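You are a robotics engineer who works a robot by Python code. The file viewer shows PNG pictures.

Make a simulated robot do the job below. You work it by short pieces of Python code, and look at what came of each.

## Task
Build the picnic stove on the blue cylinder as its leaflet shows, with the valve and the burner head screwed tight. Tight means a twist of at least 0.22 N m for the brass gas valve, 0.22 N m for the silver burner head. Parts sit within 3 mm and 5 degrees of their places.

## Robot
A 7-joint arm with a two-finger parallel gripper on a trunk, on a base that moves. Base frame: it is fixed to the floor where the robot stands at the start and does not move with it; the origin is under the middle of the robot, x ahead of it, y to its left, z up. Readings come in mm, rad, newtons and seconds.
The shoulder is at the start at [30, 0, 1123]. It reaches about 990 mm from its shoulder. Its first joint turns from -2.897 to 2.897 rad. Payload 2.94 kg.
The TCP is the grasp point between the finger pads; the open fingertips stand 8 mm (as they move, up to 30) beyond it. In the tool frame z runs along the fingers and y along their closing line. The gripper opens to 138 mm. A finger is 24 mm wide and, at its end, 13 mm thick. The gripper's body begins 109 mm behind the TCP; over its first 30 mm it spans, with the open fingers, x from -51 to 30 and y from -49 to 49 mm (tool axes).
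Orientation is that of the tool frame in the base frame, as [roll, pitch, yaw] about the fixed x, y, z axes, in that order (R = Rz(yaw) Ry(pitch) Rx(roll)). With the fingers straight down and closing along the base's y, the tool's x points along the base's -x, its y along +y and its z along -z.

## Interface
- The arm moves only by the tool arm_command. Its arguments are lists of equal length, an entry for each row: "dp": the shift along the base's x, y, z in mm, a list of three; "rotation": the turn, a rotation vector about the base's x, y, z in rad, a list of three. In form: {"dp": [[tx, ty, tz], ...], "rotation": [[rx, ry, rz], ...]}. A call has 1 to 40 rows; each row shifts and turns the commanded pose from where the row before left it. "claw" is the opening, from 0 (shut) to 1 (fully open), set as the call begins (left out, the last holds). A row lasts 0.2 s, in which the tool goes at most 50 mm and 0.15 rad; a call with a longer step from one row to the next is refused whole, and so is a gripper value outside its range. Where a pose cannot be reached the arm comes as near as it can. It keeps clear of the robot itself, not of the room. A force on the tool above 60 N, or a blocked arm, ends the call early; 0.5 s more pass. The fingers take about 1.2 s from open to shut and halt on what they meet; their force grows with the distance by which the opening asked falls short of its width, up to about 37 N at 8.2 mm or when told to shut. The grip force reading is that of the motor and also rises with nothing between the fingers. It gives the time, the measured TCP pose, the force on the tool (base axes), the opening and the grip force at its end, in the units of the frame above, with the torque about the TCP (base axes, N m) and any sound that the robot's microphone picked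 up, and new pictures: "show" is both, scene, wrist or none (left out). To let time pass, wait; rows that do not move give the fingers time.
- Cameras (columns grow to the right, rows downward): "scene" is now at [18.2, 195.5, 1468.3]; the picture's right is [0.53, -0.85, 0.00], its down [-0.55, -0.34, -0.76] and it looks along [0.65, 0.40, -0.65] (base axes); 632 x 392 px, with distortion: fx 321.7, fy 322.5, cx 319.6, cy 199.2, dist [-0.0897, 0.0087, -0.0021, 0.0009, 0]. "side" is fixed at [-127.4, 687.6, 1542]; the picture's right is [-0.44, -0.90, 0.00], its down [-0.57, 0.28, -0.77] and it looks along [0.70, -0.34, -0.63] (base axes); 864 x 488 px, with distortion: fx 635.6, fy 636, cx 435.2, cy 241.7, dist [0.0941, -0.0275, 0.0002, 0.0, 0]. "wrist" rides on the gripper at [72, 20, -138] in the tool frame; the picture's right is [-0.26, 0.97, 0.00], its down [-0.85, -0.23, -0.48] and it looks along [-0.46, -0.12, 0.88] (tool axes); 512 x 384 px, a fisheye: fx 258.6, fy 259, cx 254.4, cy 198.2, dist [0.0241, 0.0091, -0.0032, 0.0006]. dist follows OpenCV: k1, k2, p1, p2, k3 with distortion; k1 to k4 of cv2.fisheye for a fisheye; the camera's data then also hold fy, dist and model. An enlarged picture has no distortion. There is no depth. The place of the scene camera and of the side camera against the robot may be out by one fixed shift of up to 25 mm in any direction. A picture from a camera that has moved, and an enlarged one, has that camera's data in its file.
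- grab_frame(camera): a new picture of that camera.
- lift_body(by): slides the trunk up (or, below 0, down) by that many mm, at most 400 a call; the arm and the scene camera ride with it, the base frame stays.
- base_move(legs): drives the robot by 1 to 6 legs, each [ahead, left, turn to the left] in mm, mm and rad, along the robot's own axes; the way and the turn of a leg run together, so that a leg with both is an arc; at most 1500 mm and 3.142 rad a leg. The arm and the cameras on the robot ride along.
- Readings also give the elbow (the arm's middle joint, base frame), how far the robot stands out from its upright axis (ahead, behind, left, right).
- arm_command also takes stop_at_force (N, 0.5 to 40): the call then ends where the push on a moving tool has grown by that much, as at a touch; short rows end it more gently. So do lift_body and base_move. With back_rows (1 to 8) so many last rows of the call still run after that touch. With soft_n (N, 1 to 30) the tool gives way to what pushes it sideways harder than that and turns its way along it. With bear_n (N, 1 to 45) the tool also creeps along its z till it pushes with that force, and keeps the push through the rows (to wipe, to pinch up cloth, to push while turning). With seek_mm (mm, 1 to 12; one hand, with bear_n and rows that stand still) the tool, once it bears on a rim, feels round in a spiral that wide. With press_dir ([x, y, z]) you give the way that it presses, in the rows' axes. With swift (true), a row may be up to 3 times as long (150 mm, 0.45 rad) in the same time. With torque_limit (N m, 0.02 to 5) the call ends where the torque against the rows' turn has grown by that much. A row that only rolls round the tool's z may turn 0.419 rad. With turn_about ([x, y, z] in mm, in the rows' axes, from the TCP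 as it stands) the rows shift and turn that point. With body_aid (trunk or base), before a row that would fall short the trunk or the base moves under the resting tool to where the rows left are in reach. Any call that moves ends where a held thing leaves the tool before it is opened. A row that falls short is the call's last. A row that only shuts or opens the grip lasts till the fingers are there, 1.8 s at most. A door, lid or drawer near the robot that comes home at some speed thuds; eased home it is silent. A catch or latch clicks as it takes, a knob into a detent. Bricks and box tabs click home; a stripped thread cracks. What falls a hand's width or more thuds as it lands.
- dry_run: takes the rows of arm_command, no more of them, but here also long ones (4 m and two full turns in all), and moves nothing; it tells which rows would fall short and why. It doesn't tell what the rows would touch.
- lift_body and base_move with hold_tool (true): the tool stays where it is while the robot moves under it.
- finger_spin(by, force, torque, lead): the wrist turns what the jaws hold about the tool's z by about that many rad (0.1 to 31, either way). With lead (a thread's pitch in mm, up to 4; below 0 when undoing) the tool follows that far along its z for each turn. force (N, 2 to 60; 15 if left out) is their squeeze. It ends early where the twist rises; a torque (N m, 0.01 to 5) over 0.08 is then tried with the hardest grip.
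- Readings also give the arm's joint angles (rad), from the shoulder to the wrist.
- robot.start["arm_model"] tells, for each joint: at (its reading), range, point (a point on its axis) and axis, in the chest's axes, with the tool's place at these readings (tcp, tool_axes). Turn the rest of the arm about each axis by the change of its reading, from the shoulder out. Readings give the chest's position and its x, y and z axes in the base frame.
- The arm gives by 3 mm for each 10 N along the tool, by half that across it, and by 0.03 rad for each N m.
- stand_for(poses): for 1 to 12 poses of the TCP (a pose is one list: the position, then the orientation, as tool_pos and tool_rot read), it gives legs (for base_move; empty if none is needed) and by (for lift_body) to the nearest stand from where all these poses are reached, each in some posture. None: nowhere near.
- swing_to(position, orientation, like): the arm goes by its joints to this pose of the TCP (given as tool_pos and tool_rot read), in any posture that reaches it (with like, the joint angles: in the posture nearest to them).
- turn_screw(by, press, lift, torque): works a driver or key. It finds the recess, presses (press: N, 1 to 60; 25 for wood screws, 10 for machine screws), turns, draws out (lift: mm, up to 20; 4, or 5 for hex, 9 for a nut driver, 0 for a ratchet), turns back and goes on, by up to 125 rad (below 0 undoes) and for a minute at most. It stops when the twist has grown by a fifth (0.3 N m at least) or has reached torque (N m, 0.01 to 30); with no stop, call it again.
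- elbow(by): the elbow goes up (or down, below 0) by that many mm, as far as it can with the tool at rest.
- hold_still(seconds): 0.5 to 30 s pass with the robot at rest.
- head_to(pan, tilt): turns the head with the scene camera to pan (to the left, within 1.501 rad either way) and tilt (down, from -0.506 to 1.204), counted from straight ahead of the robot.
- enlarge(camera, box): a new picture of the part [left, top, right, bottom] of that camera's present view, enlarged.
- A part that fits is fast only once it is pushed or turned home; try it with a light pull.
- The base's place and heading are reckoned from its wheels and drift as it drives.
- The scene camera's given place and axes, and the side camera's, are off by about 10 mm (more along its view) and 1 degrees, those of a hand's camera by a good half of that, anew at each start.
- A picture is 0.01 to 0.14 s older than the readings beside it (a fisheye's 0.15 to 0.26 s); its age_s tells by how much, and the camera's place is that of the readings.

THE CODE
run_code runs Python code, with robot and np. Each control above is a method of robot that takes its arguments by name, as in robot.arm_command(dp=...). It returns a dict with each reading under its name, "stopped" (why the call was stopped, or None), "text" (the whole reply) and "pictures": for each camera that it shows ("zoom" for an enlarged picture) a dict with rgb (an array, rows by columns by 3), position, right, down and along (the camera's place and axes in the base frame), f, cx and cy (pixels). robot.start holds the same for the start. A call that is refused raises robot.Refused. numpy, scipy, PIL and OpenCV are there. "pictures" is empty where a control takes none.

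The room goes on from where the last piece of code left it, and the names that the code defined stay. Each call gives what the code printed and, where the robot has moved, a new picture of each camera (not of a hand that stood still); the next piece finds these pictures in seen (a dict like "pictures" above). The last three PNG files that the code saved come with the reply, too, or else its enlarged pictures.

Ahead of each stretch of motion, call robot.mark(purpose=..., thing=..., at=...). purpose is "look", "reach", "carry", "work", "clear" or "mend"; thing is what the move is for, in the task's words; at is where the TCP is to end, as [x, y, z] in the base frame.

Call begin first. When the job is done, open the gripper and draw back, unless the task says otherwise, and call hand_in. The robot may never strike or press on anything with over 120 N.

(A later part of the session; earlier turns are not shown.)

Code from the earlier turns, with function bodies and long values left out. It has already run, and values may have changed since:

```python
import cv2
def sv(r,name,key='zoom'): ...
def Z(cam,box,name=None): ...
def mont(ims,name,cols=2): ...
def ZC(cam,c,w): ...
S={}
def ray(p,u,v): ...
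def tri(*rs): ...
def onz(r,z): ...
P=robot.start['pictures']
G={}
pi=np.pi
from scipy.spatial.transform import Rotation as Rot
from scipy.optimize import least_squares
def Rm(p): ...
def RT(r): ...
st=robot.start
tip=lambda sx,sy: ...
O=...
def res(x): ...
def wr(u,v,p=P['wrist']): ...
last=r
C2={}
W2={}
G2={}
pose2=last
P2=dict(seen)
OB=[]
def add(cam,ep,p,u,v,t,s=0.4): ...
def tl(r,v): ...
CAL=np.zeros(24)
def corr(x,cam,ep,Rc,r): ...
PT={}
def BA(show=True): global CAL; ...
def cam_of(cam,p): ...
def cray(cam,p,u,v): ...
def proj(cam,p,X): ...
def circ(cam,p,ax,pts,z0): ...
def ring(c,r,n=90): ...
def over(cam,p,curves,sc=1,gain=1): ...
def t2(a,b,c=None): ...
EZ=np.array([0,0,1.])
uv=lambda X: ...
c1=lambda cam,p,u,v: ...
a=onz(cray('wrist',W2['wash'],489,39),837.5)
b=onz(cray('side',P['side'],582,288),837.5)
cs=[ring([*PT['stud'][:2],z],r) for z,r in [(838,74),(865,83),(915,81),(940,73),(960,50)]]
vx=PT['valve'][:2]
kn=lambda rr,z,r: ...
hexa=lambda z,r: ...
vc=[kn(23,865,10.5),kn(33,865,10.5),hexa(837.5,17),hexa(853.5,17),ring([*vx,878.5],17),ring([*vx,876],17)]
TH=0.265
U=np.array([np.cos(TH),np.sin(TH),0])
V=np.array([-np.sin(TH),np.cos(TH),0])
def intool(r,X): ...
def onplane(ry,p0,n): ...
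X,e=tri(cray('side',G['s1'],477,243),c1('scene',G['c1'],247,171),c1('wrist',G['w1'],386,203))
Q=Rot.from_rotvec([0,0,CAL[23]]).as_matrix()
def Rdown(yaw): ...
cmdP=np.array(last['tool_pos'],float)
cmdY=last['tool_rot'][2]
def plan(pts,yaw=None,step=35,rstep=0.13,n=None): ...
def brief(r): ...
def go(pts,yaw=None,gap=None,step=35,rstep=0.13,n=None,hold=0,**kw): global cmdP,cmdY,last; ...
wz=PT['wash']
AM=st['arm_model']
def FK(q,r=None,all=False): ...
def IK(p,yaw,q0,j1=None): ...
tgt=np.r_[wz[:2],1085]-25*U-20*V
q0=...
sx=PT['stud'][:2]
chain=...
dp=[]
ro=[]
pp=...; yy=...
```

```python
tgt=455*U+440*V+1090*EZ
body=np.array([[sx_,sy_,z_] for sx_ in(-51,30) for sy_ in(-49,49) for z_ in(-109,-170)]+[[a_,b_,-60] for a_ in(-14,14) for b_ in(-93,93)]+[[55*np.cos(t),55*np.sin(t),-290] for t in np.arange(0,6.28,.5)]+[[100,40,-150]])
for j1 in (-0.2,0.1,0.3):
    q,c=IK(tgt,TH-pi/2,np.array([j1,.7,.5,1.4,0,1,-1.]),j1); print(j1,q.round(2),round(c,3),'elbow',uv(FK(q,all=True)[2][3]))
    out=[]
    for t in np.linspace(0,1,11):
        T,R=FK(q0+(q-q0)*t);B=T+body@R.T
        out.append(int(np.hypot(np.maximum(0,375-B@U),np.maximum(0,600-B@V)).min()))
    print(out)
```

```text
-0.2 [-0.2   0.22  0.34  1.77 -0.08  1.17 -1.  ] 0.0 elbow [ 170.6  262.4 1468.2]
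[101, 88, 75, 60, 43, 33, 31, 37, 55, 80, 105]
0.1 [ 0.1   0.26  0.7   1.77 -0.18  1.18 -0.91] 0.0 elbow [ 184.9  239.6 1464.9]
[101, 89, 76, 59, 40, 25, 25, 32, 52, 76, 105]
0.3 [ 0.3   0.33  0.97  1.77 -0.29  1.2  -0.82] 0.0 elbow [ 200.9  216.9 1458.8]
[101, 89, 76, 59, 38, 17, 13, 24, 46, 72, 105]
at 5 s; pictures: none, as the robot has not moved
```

```python
for tg in ((425,430,1090),(440,410,1090),(420,440,1060),(420,420,1050)):
  tgt=tg[0]*U+tg[1]*V+tg[2]*EZ
  for j1 in (0,0.3):
    q,c=IK(tgt,TH-pi/2,np.array([j1,.7,.5,1.4,0,1,-1.]),j1); 
    out=[]
    for t in np.linspace(0,1,11):
        T,R=FK(q0+(q-q0)*t);B=T+body@R.T
        out.append(int(np.hypot(np.maximum(0,375-B@U),np.maximum(0,600-B@V)).min()))
    print(tg,j1,q.round(2),round(c,3),'elbow',uv(FK(q,all=True)[2][3]),min(out))
```

```text
(425, 430, 1090) 0 [-0.    0.15  0.56  1.87 -0.09  1.14 -0.98] 0.0 elbow [ 146.8  247.4 1475.7] 46
(425, 430, 1090) 0.3 [ 0.3   0.19  0.9   1.87 -0.17  1.15 -0.91] 0.0 elbow [ 159.1  228.4 1473.1] 36
(440, 410, 1090) 0 [ 0.    0.16  0.49  1.86 -0.08  1.15 -1.05] 0.0 elbow [ 150.3  245.5 1475. ] 47
(440, 410, 1090) 0.3 [ 0.3   0.2   0.84  1.86 -0.16  1.16 -0.97] 0.0 elbow [ 161.2  226.3 1472.5] 39
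(420, 440, 1060) 0 [-0.    0.19  0.6   1.92 -0.12  1.06 -0.92] 0.0 elbow [ 160.4  248.5 1472.2] 38
(420, 440, 1060) 0.3 [ 0.3   0.25  0.95  1.92 -0.23  1.08 -0.82] 0.0 elbow [ 178.   223.7 1467.4] 27
(420, 420, 1050) 0 [-0.    0.17  0.54  1.97 -0.1   1.03 -0.98] 0.0 elbow [ 154.2  246.9 1473.9] 47
(420, 420, 1050) 0.3 [ 0.3   0.22  0.89  1.97 -0.2   1.04 -0.89] 0.0 elbow [ 167.6  225.4 1470.7] 39
at 5 s; pictures: none, as the robot has not moved
```

```python
tgt=430*U+420*V+1070*EZ
q,c=IK(tgt,TH-pi/2,np.array([0,.7,.5,1.4,0,1,-1.]),0.0)
robot.mark(purpose='reach',thing='red washer',at=[*wz[:2],868])
last=robot.swing_to(position=tgt.tolist(),orientation=[pi,0,TH-pi/2],like=q.tolist()); brief(last)
cmdP=tgt.copy();cmdY=TH-pi/2
def fproj(cam,X,p):
    o,Rc=cam_of(cam,p); q=(np.linalg.inv(Rc)@(np.array(X,float)-o)).reshape(1,1,3)
    K=np.array([[p['f'],0,p['cx']],[0,p['fy'],p['cy']],[0,0,1.]]);z=np.zeros(3)
    return (cv2.fisheye.projectPoints(q,z,z,K,np.array(p['dist']))[0] if p['model']=='fisheye' else cv2.projectPoints(q,z,z,K,np.array(p['dist']))[0]).ravel()
def ZP(cam,X,w=None):
    p=robot.grab_frame(camera=cam)['pictures'][cam]; c=fproj(cam,X,p); Hh,Ww=p['rgb'].shape[:2]
    w=w or {'side':144,'scene':100,'wrist':70}[cam]; h=w*(1 if cam=='wrist' else Hh/Ww)
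    c=np.clip(c,[w/2,h/2],[Ww-w/2,Hh-h/2])
    return Z(cam,[c[0]-w/2,c[1]-h/2,c[0]+w/2,c[1]+h/2])
if not last['stopped']:
    pose3=last
    W3={n:ZP('wrist',PT[n],60) for n in ('stud','wash','valve','dish','burn','cap')}
    mont([over('wrist',W3[n],[ring(PT[n],1)]) for n in W3],'a.png',3)
    go([np.r_[wz[:2],985]-6*U],gap=34)
```

```text
{'stopped': None, 'clock': 8.9, 'tool_pos': [304.8, 518.0, 1069.1], 'tool_rot': [3.138, 0.0, -1.303], 'force': [-0.3, 0.4, -0.6], 'moment': [0.02, 0.0, 0.0], 'finger_gap': 138.2, 'grip_force': 0.1, 'joint angles': [-0.005, 0.166, 0.522, 1.911, -0.091, 1.091, -1.007], 'elbow': [82.1, 276.3, 1472.9], 'chest position': [-26.0, 230.5, 1123.5]}
{'stopped': None, 'clock': 10.3, 'tool_pos': [362.1, 612.2, 985.1], 'tool_rot': [-3.142, 0.0, -1.304], 'force': [0.0, 0.3, 0.6], 'moment': [-0.02, 0.0, 0.03], 'finger_gap': 33.8, 'grip_force': 0.0, 'joint angles': [-0.19, 0.553, 0.473, 1.641, -0.286, 1.018, -0.813], 'elbow': [189.8, 346.9, 1412.5], 'chest position': [-26.1, 230.3, 1123.5]}
  >> ["joints allow a turn about the tool's z of: [4.712, -2.793]"]
at 10 s; pictures: scene, wrist, side, a.png
```

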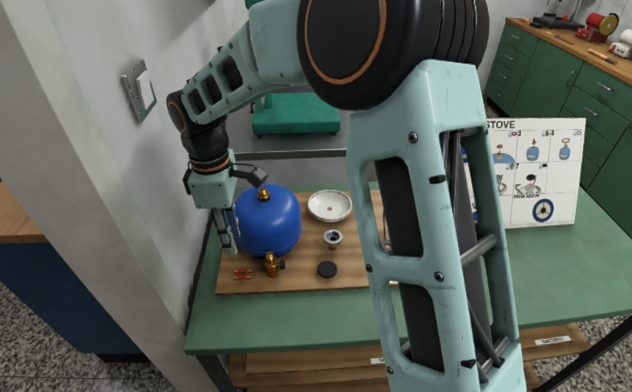

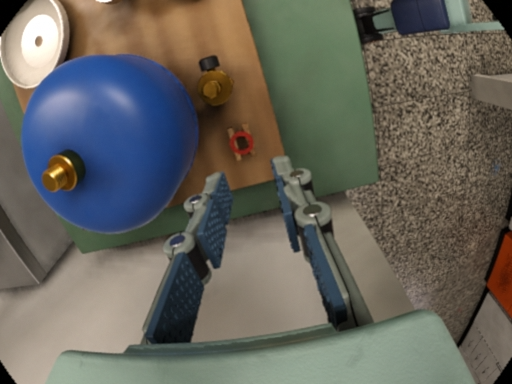

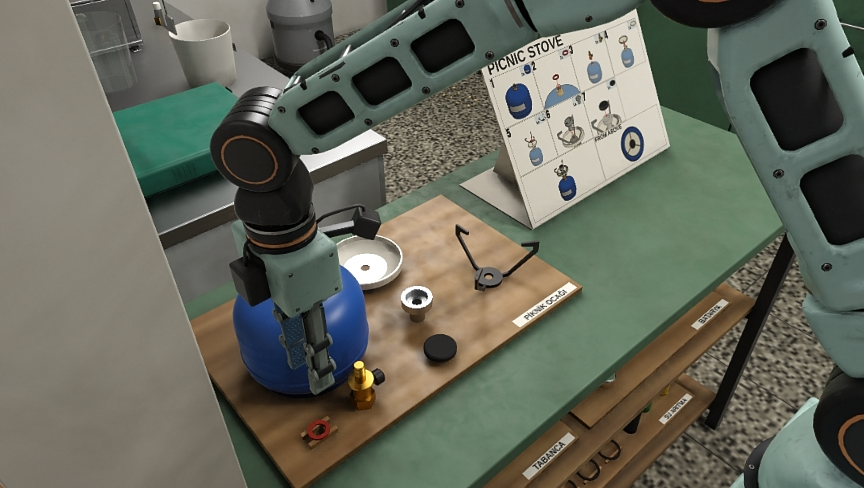

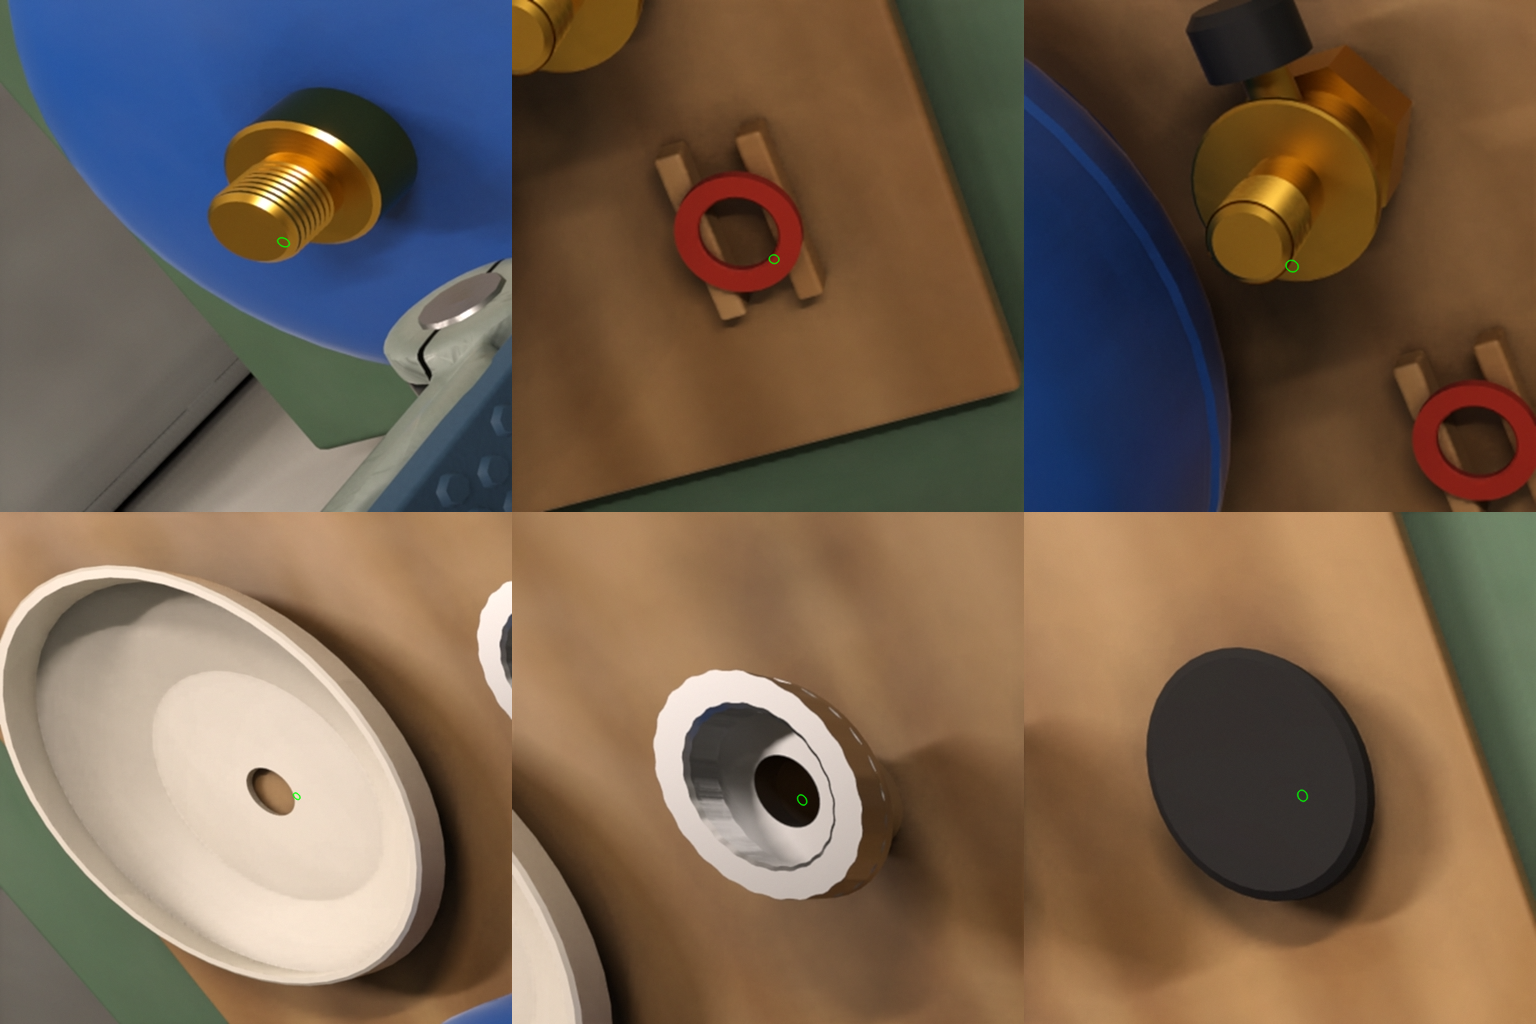

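```python
pose4=last
W4={n:ZP('wrist',PT[n],60) for n in ('stud','wash','valve','dish')}
W4['f1']=ZP('wrist',tl(last,[0,17,25]),60);W4['f2']=ZP('wrist',tl(last,[0,-17,25]),60)
mont([over('wrist',W4[n],[ring(PT[n],1)] if n in PT else []) for n in W4],'a.png',3)
S4=ZP('side',tl(last,[0,0,15]));C4=ZP('scene',tl(last,[0,0,15]),60)
mont([over('side',S4,[],2,1.5),over('scene',C4,[],2,1.5)],'b.png',1)
```

```text
at 10 s; pictures: a.png, b.png
```

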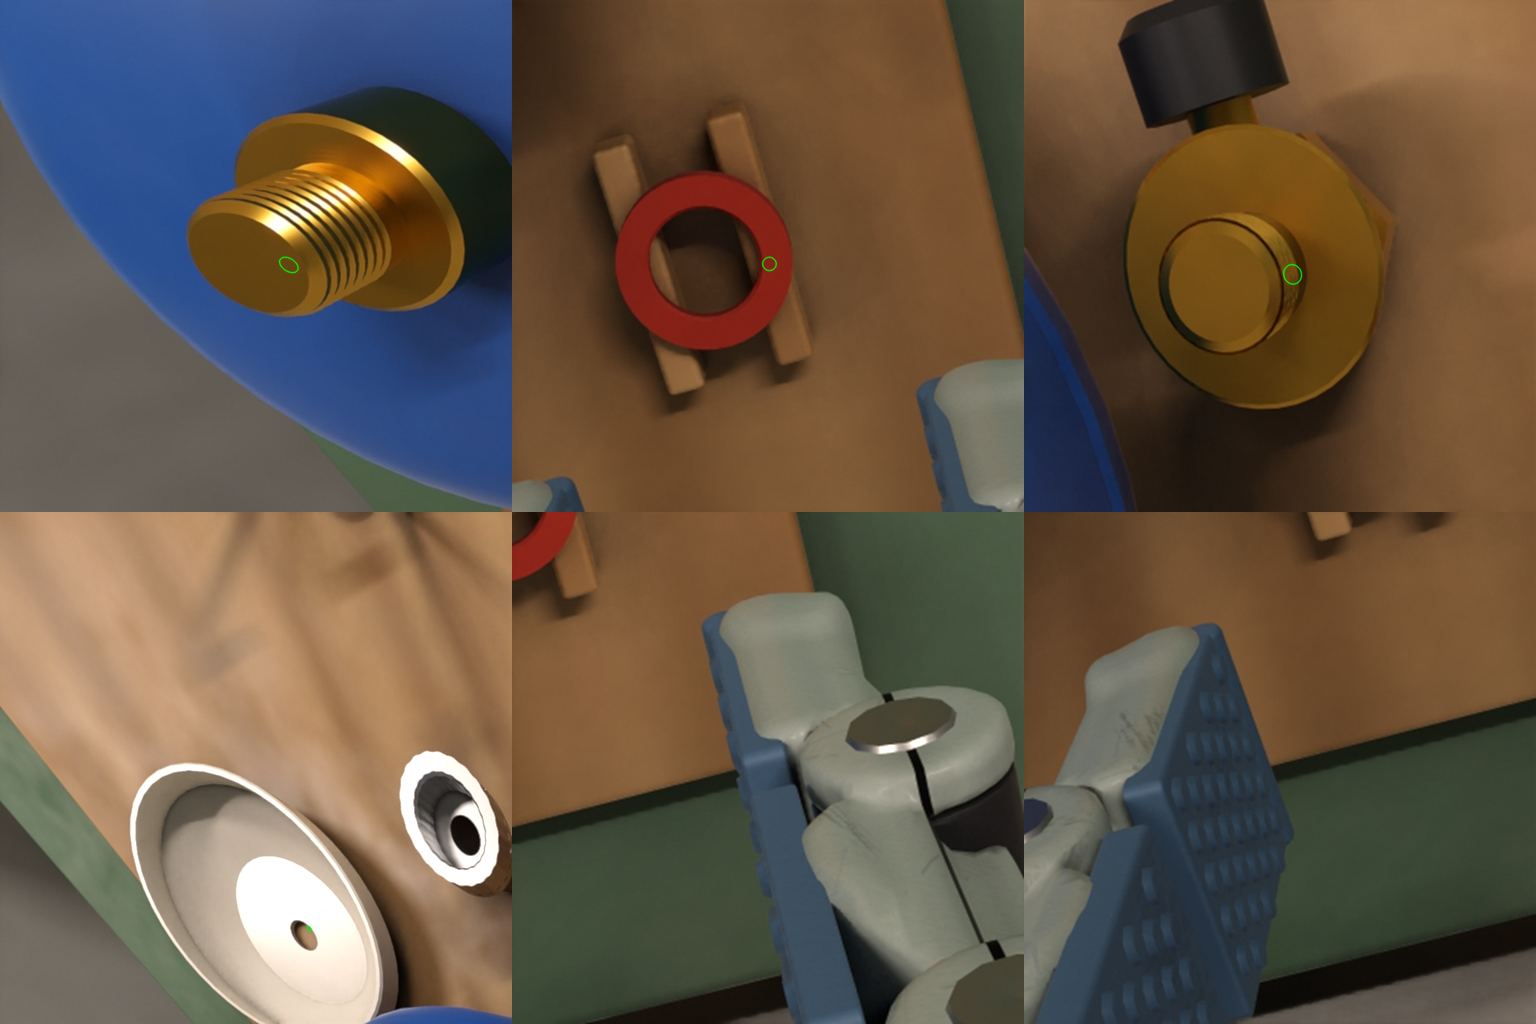

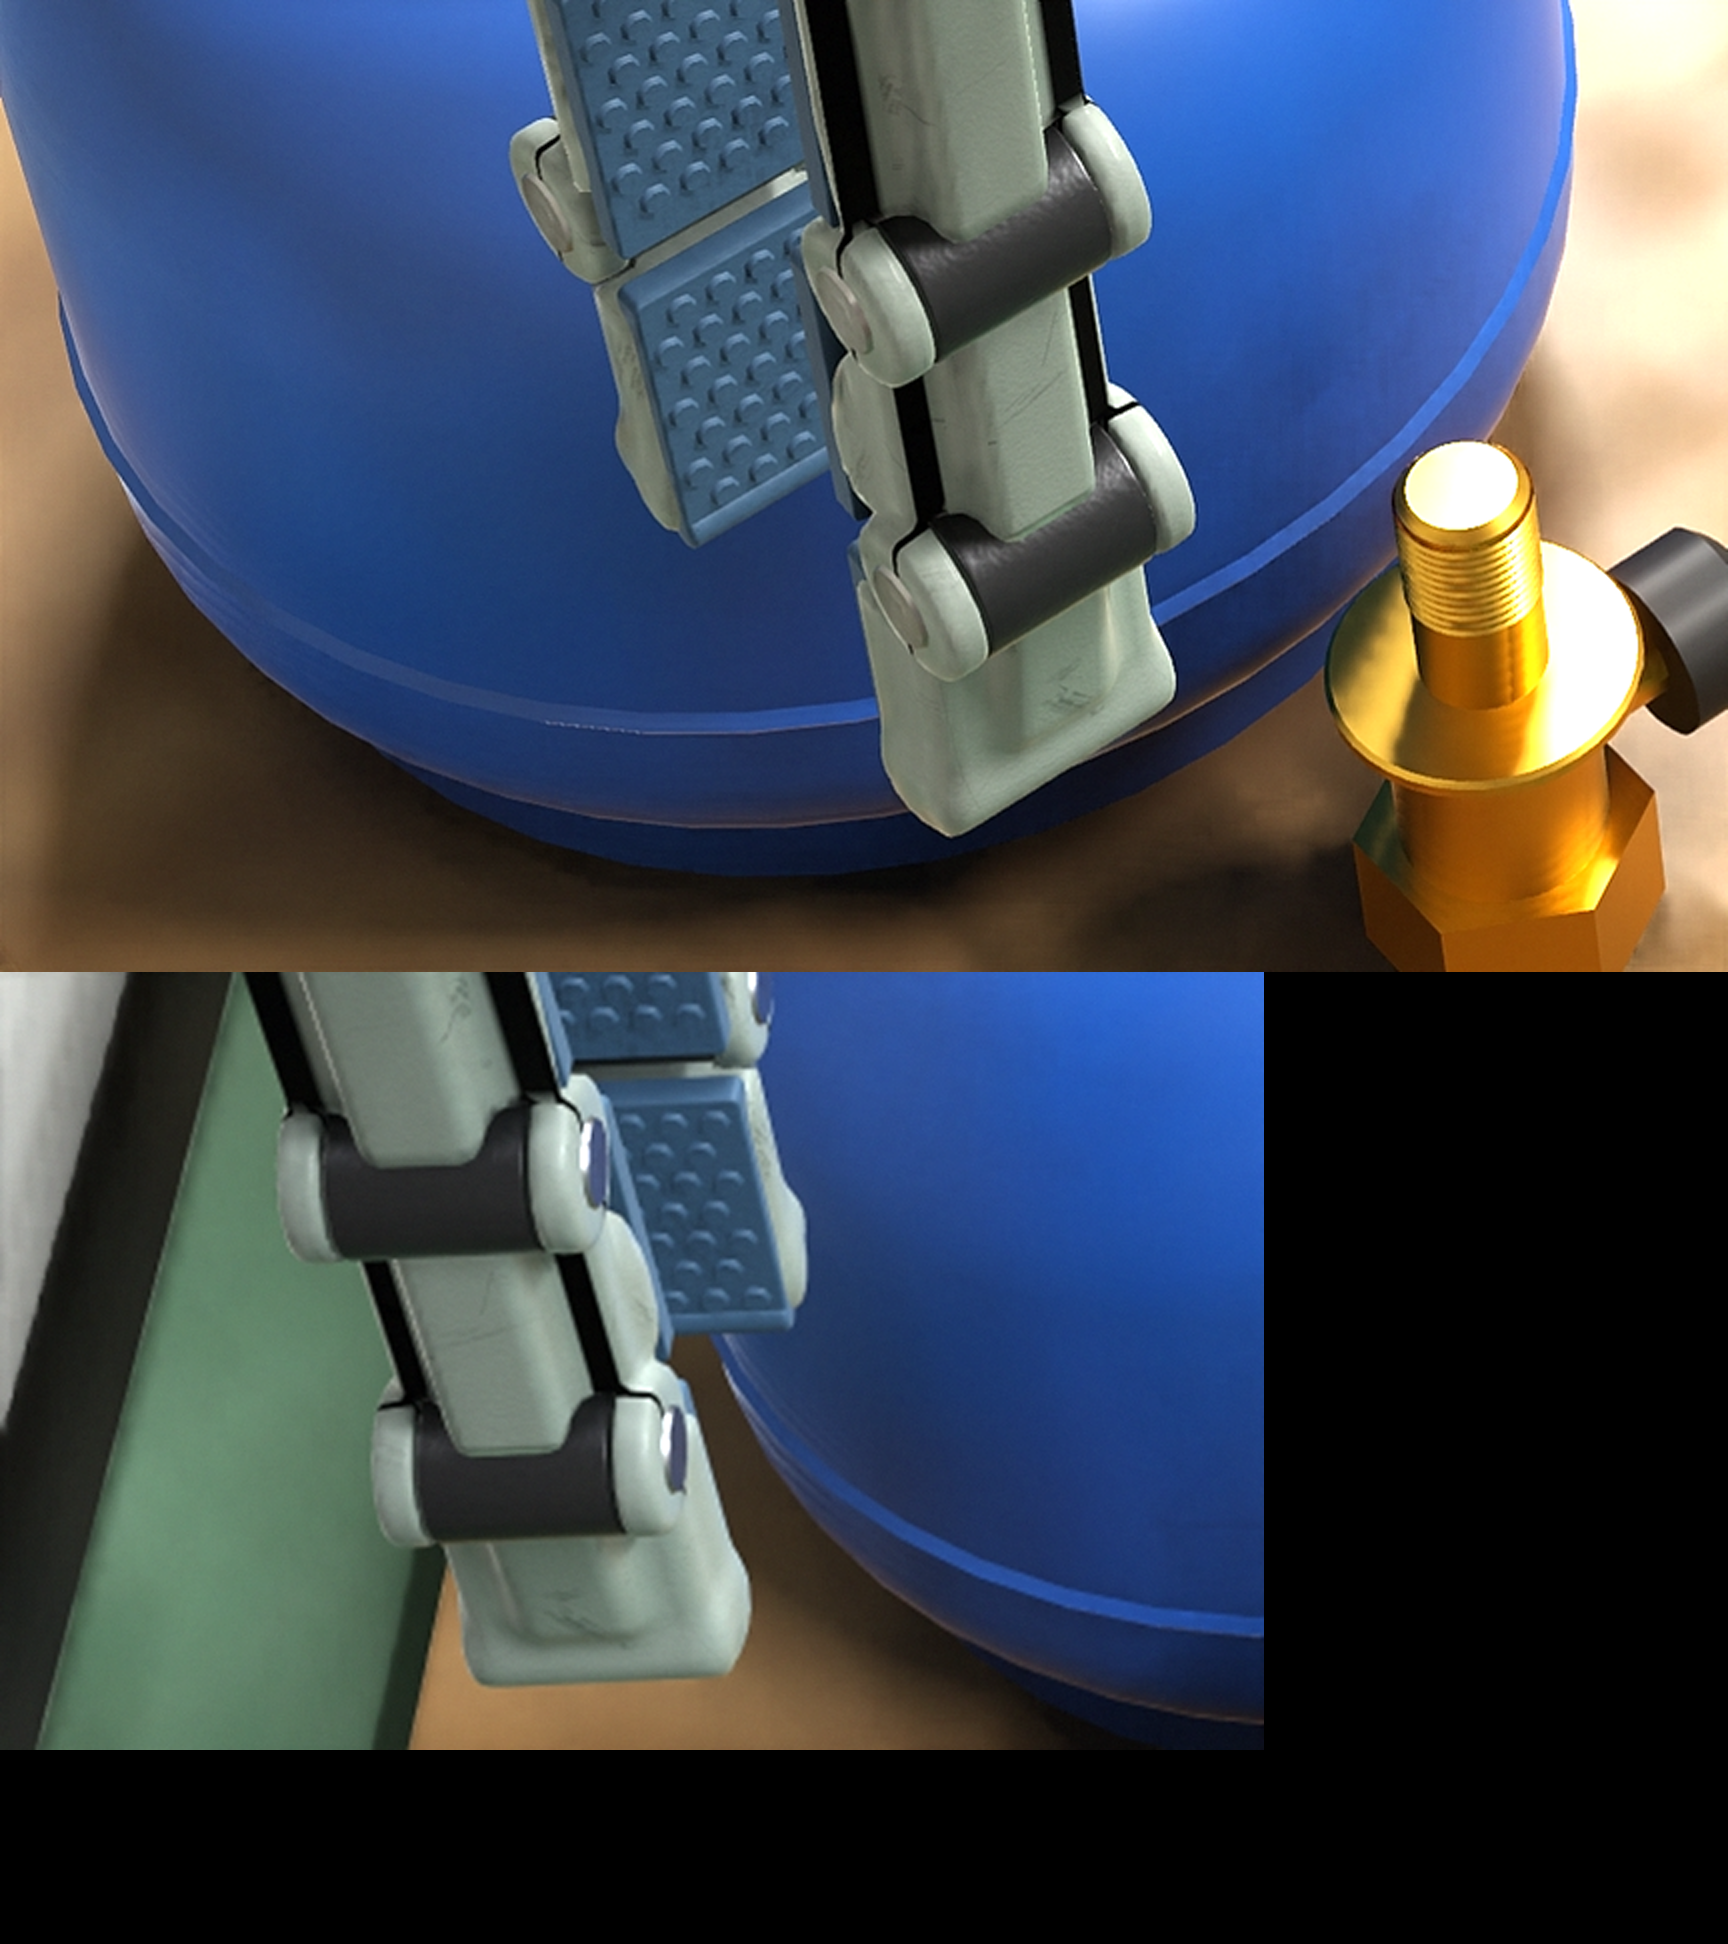

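```python
OB[:]=[o for o in OB if isinstance(o[4],str)]
GP=dict(e138=(8,1.5),e34=(28,3),hw=(11.5,1),ty=(0,1),kx=(14,1.5),ky=(11.5,2),kz=(-36,2))
def TIP(r,sx,sy,e): return lambda g:tl(r,[sx*g['hw'],sy*(r['finger_gap']/2+g['ty']),g[e]])
def KN(r,sx,sy,e): return lambda g:tl(r,[sx*g['kx'],sy*(r['finger_gap']/2+g['ky']),g[e]+g['kz']])
def E1(f):
    def h(g): return Rot.from_rotvec([0,0,g['x'][23]]).apply(f(g))+[g['x'][21],g['x'][22],0]
    return h
for (c,p,u,v,_),(a,b) in zip(O,[(1,-1),(-1,-1),(1,1),(1,1),(-1,1),(1,-1),(1,1),(-1,1),(1,-1),(-1,-1)]): add(c,1,p,u,v,E1(TIP(st,a,b,'e138')),0.6)
for c,p,u,v in [('side',G['s1'],477,243),('scene',G['c1'],247,171),('wrist',G['w1'],386,202)]: add(c,1,p,u,v,E1(KN(st,1,1,'e138')),0.4)
for c,p,u,v in [('side',G['s2'],566,198),('scene',G['c2'],316,216),('wrist',G['w2'],114,262)]: add(c,1,p,u,v,E1(KN(st,1,-1,'e138')),0.4)
add('side',2,G2['s'],473,393,TIP(pose2,1,-1,'e138'),.8);add('side',2,G2['s'],303,265,TIP(pose2,-1,-1,'e138'),.8)
add('scene',2,G2['c1'],327,352,TIP(pose2,1,-1,'e138'),.8);add('scene',2,G2['c2'],196,348,TIP(pose2,1,1,'e138'),.8);add('scene',2,G2['c2'],286,223,TIP(pose2,-1,1,'e138'),.8);add('scene',2,G2['c1'],345,213,KN(pose2,1,-1,'e138'),.6)
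add('side',2,S4,347,273,TIP(pose4,-1,-1,'e34'),.6);add('side',2,S4,272,105,KN(pose4,-1,-1,'e34'),.4);add('side',2,S4,448,304,KN(pose4,-1,1,'e34'),.4)
add('scene',2,C4,396,178,TIP(pose4,1,-1,'e34'),.6);add('scene',2,C4,339,238,KN(pose4,1,1,'e34'),.4)
add('wrist',2,W4['f1'],193,107,TIP(pose4,1,1,'e34'),.6);add('wrist',2,W4['f1'],389,209,KN(pose4,1,1,'e34'),.3);add('wrist',2,W4['f2'],194,113,TIP(pose4,1,-1,'e34'),.6);add('wrist',2,W4['f2'],270,323,TIP(pose4,-1,-1,'e34'),.6)
for n,u,v in [('stud',247,263),('wash',192,261),('valve',197,286),('dish',304,423)]: add('wrist',2,W4[n],u,v,n,0.3)
add('wrist',2,W4['dish'],449,307,'burn',0.6)
for n,u,v in [('stud',250,231),('wash',226,233),('valve',224,243),('dish',271,279),('burn',246,273),('cap',228,258)]: add('wrist',2,W3[n],u,v,n,3)
GV={k:v[0] for k,v in GP.items()}
def BA(show=True):
    global CAL,GV
    names=sorted({o[4] for o in OB if isinstance(o[4],str)}); gk=list(GP); n0=24+len(gk)
    def res(x):
        out=[]; g=dict(zip(gk,x[24:n0])); g['x']=x
        for cam,ep,Rc,r,t,s in OB:
            X=x[n0+3*names.index(t):][:3] if isinstance(t,str) else t(g)
            o,d=corr(x,cam,ep,Rc,r); w=X-o; out+=list((w-d*(w@d))/s)
        for i in range(3): out+=list(x[6*i:6*i+3]/(np.array([7,7,14]) if i<2 else np.array([4,4,7])))+list(x[6*i+3:6*i+6]/(0.015 if i<2 else 0.009))
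        return np.array(out+list(x[18:21]/13)+list(x[21:24]/[6,6,0.012])+[(g[k]-GP[k][0])/GP[k][1] for k in gk])
    x0=np.r_[CAL,[GV.get(k,GP[k][0]) for k in gk],np.concatenate([PT[n] if n in PT else tri(*[o[3] for o in OB if isinstance(o[4],str) and o[4]==n])[0] for n in names])]
    s=least_squares(res,x0,x_scale='jac',max_nfev=12); CAL=s.x[:24]; GV=dict(zip(gk,s.x[24:n0])); sd=np.sqrt(np.diag(np.linalg.inv(s.jac.T@s.jac)))
    for j,n in enumerate(names):
        PT[n]=s.x[n0+3*j:][:3]
        if show: print(n,PT[n].round(1),sd[n0+3*j:][:3].round(1))
    if show:
        print(s.cost);print(CAL.reshape(4,6));print({k:round(float(v),1) for k,v in GV.items()})
        print([(k,o[0],o[4] if isinstance(o[4],str) else 'tip',(s.fun[3*k:3*k+3]*o[5]).round(1).tolist()) for k,o in enumerate(OB) if np.linalg.norm(s.fun[3*k:3*k+3])*o[5]>0.8])
BA()
```

```text
burn [506.  421.9 869.1] [0.8 0.5 1.6]
cap [427.  421.3 842.1] [0.8 0.4 1.7]
dish [644.7 455.  829. ] [1.1 0.5 1.8]
stud [504.8 590.3 994. ] [0.9 0.4 1.5]
sup [533.9 283.3 832.6] [1.5 0.7 2.1]
valve [398.2 549.1 899. ] [0.4 0.3 1.5]
wash [374.5 616.3 837.8] [0.3 0.3 1.5]
59.57537667943965
[[-7.6393  2.5292 10.4446 -0.001  -0.0137  0.0059]
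 [ 9.4692 -1.8727 -3.6394  0.0002  0.011   0.0068]
 [ 1.7683 -1.297  -5.2679  0.0001  0.0015  0.0075]
 [-2.8891 -8.2428 -5.0016  1.6357 -5.048   0.0052]]
{'e138': 7.5, 'e34': 30.6, 'hw': 12.2, 'ty': 1.0, 'kx': 14.0, 'ky': 13.7, 'kz': -37.7}
[(0, 'side', 'wash', [0.7, 0.4, 0.4]), (13, 'wrist', 'wash', [-0.5, -0.8, -0.8]), (23, 'scene', 'stud', [0.6, 0.1, 0.7]), (37, 'wrist', 'tip', [-1.0, -0.0, -0.4]), (46, 'wrist', 'tip', [-1.0, -0.9, 0.2]), (48, 'side', 'tip', [0.6, 0.6, 0.1]), (49, 'scene', 'tip', [-0.0, -0.9, -0.5]), (54, 'side', 'tip', [-0.7, -0.4, -0.7]), (58, 'wrist', 'tip', [-1.0, 0.9, 0.4]), (59, 'wrist', 'tip', [-0.1, 1.0, 0.4]), (60, 'wrist', 'tip', [-0.4, 1.0, 0.3]), (61, 'wrist', 'tip', [-0.4, 1.0, 0.5]), (68, 'wrist', 'wash', [0.3, 3.0, 1.6]), (69, 'wrist', 'valve', [-0.3, 2.2, 0.8]), (70, 'wrist', 'dish', [-1.2, 1.3, -1.0]), (71, 'wrist', 'burn', [-2.1, 2.6, -1.3]), (72, 'wrist', 'cap', [-2.7, 4.3, -1.1])]
at 10 s; pictures: none, as the robot has not moved
```

```python
wz=PT['wash'].copy()
robot.mark(purpose='reach',thing='red washer',at=[*wz[:2],862])
go([np.r_[wz[:2],903]-1*U],step=20,hold=2)
pose5=last
W5={n:ZP('wrist',PT[n],70) for n in ('wash','valve')}
S5=ZP('side',tl(last,[0,0,25]));C5=ZP('scene',tl(last,[0,0,25]),60)
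mont([over('wrist',W5[n],[ring(PT[n],1)],1.5) for n in W5],'a.png',2)
def marks(r,e): return [ring(f(r,a,b,e)(GV),.4) for f in (TIP,KN) for a in (1,-1) for b in (1,-1)]
mont([over('side',S5,marks(last,'e34')+[ring(wz,13.7)],2,1.5),over('scene',C5,marks(last,'e34')+[ring(wz,13.7)],2,1.5)],'b.png',1)
```

```text
{'stopped': None, 'clock': 12.0, 'tool_pos': [373.4, 614.9, 903.7], 'tool_rot': [-3.14, 0.002, -1.304], 'force': [-0.1, 0.0, 0.0], 'moment': [0.03, -0.01, -0.03], 'finger_gap': 33.8, 'grip_force': 0.1, 'joint angles': [-0.223, 0.698, 0.419, 1.658, -0.353, 0.859, -0.782], 'elbow': [223.1, 372.7, 1377.5], 'chest position': [-26.2, 230.2, 1123.5]}
  >> ['mean force: [0.3, -0.04, -0.18]', "joints allow a turn about the tool's z of: [4.712, -2.618]"]
at 12 s; pictures: scene, wrist, side, a.png, b.png
```

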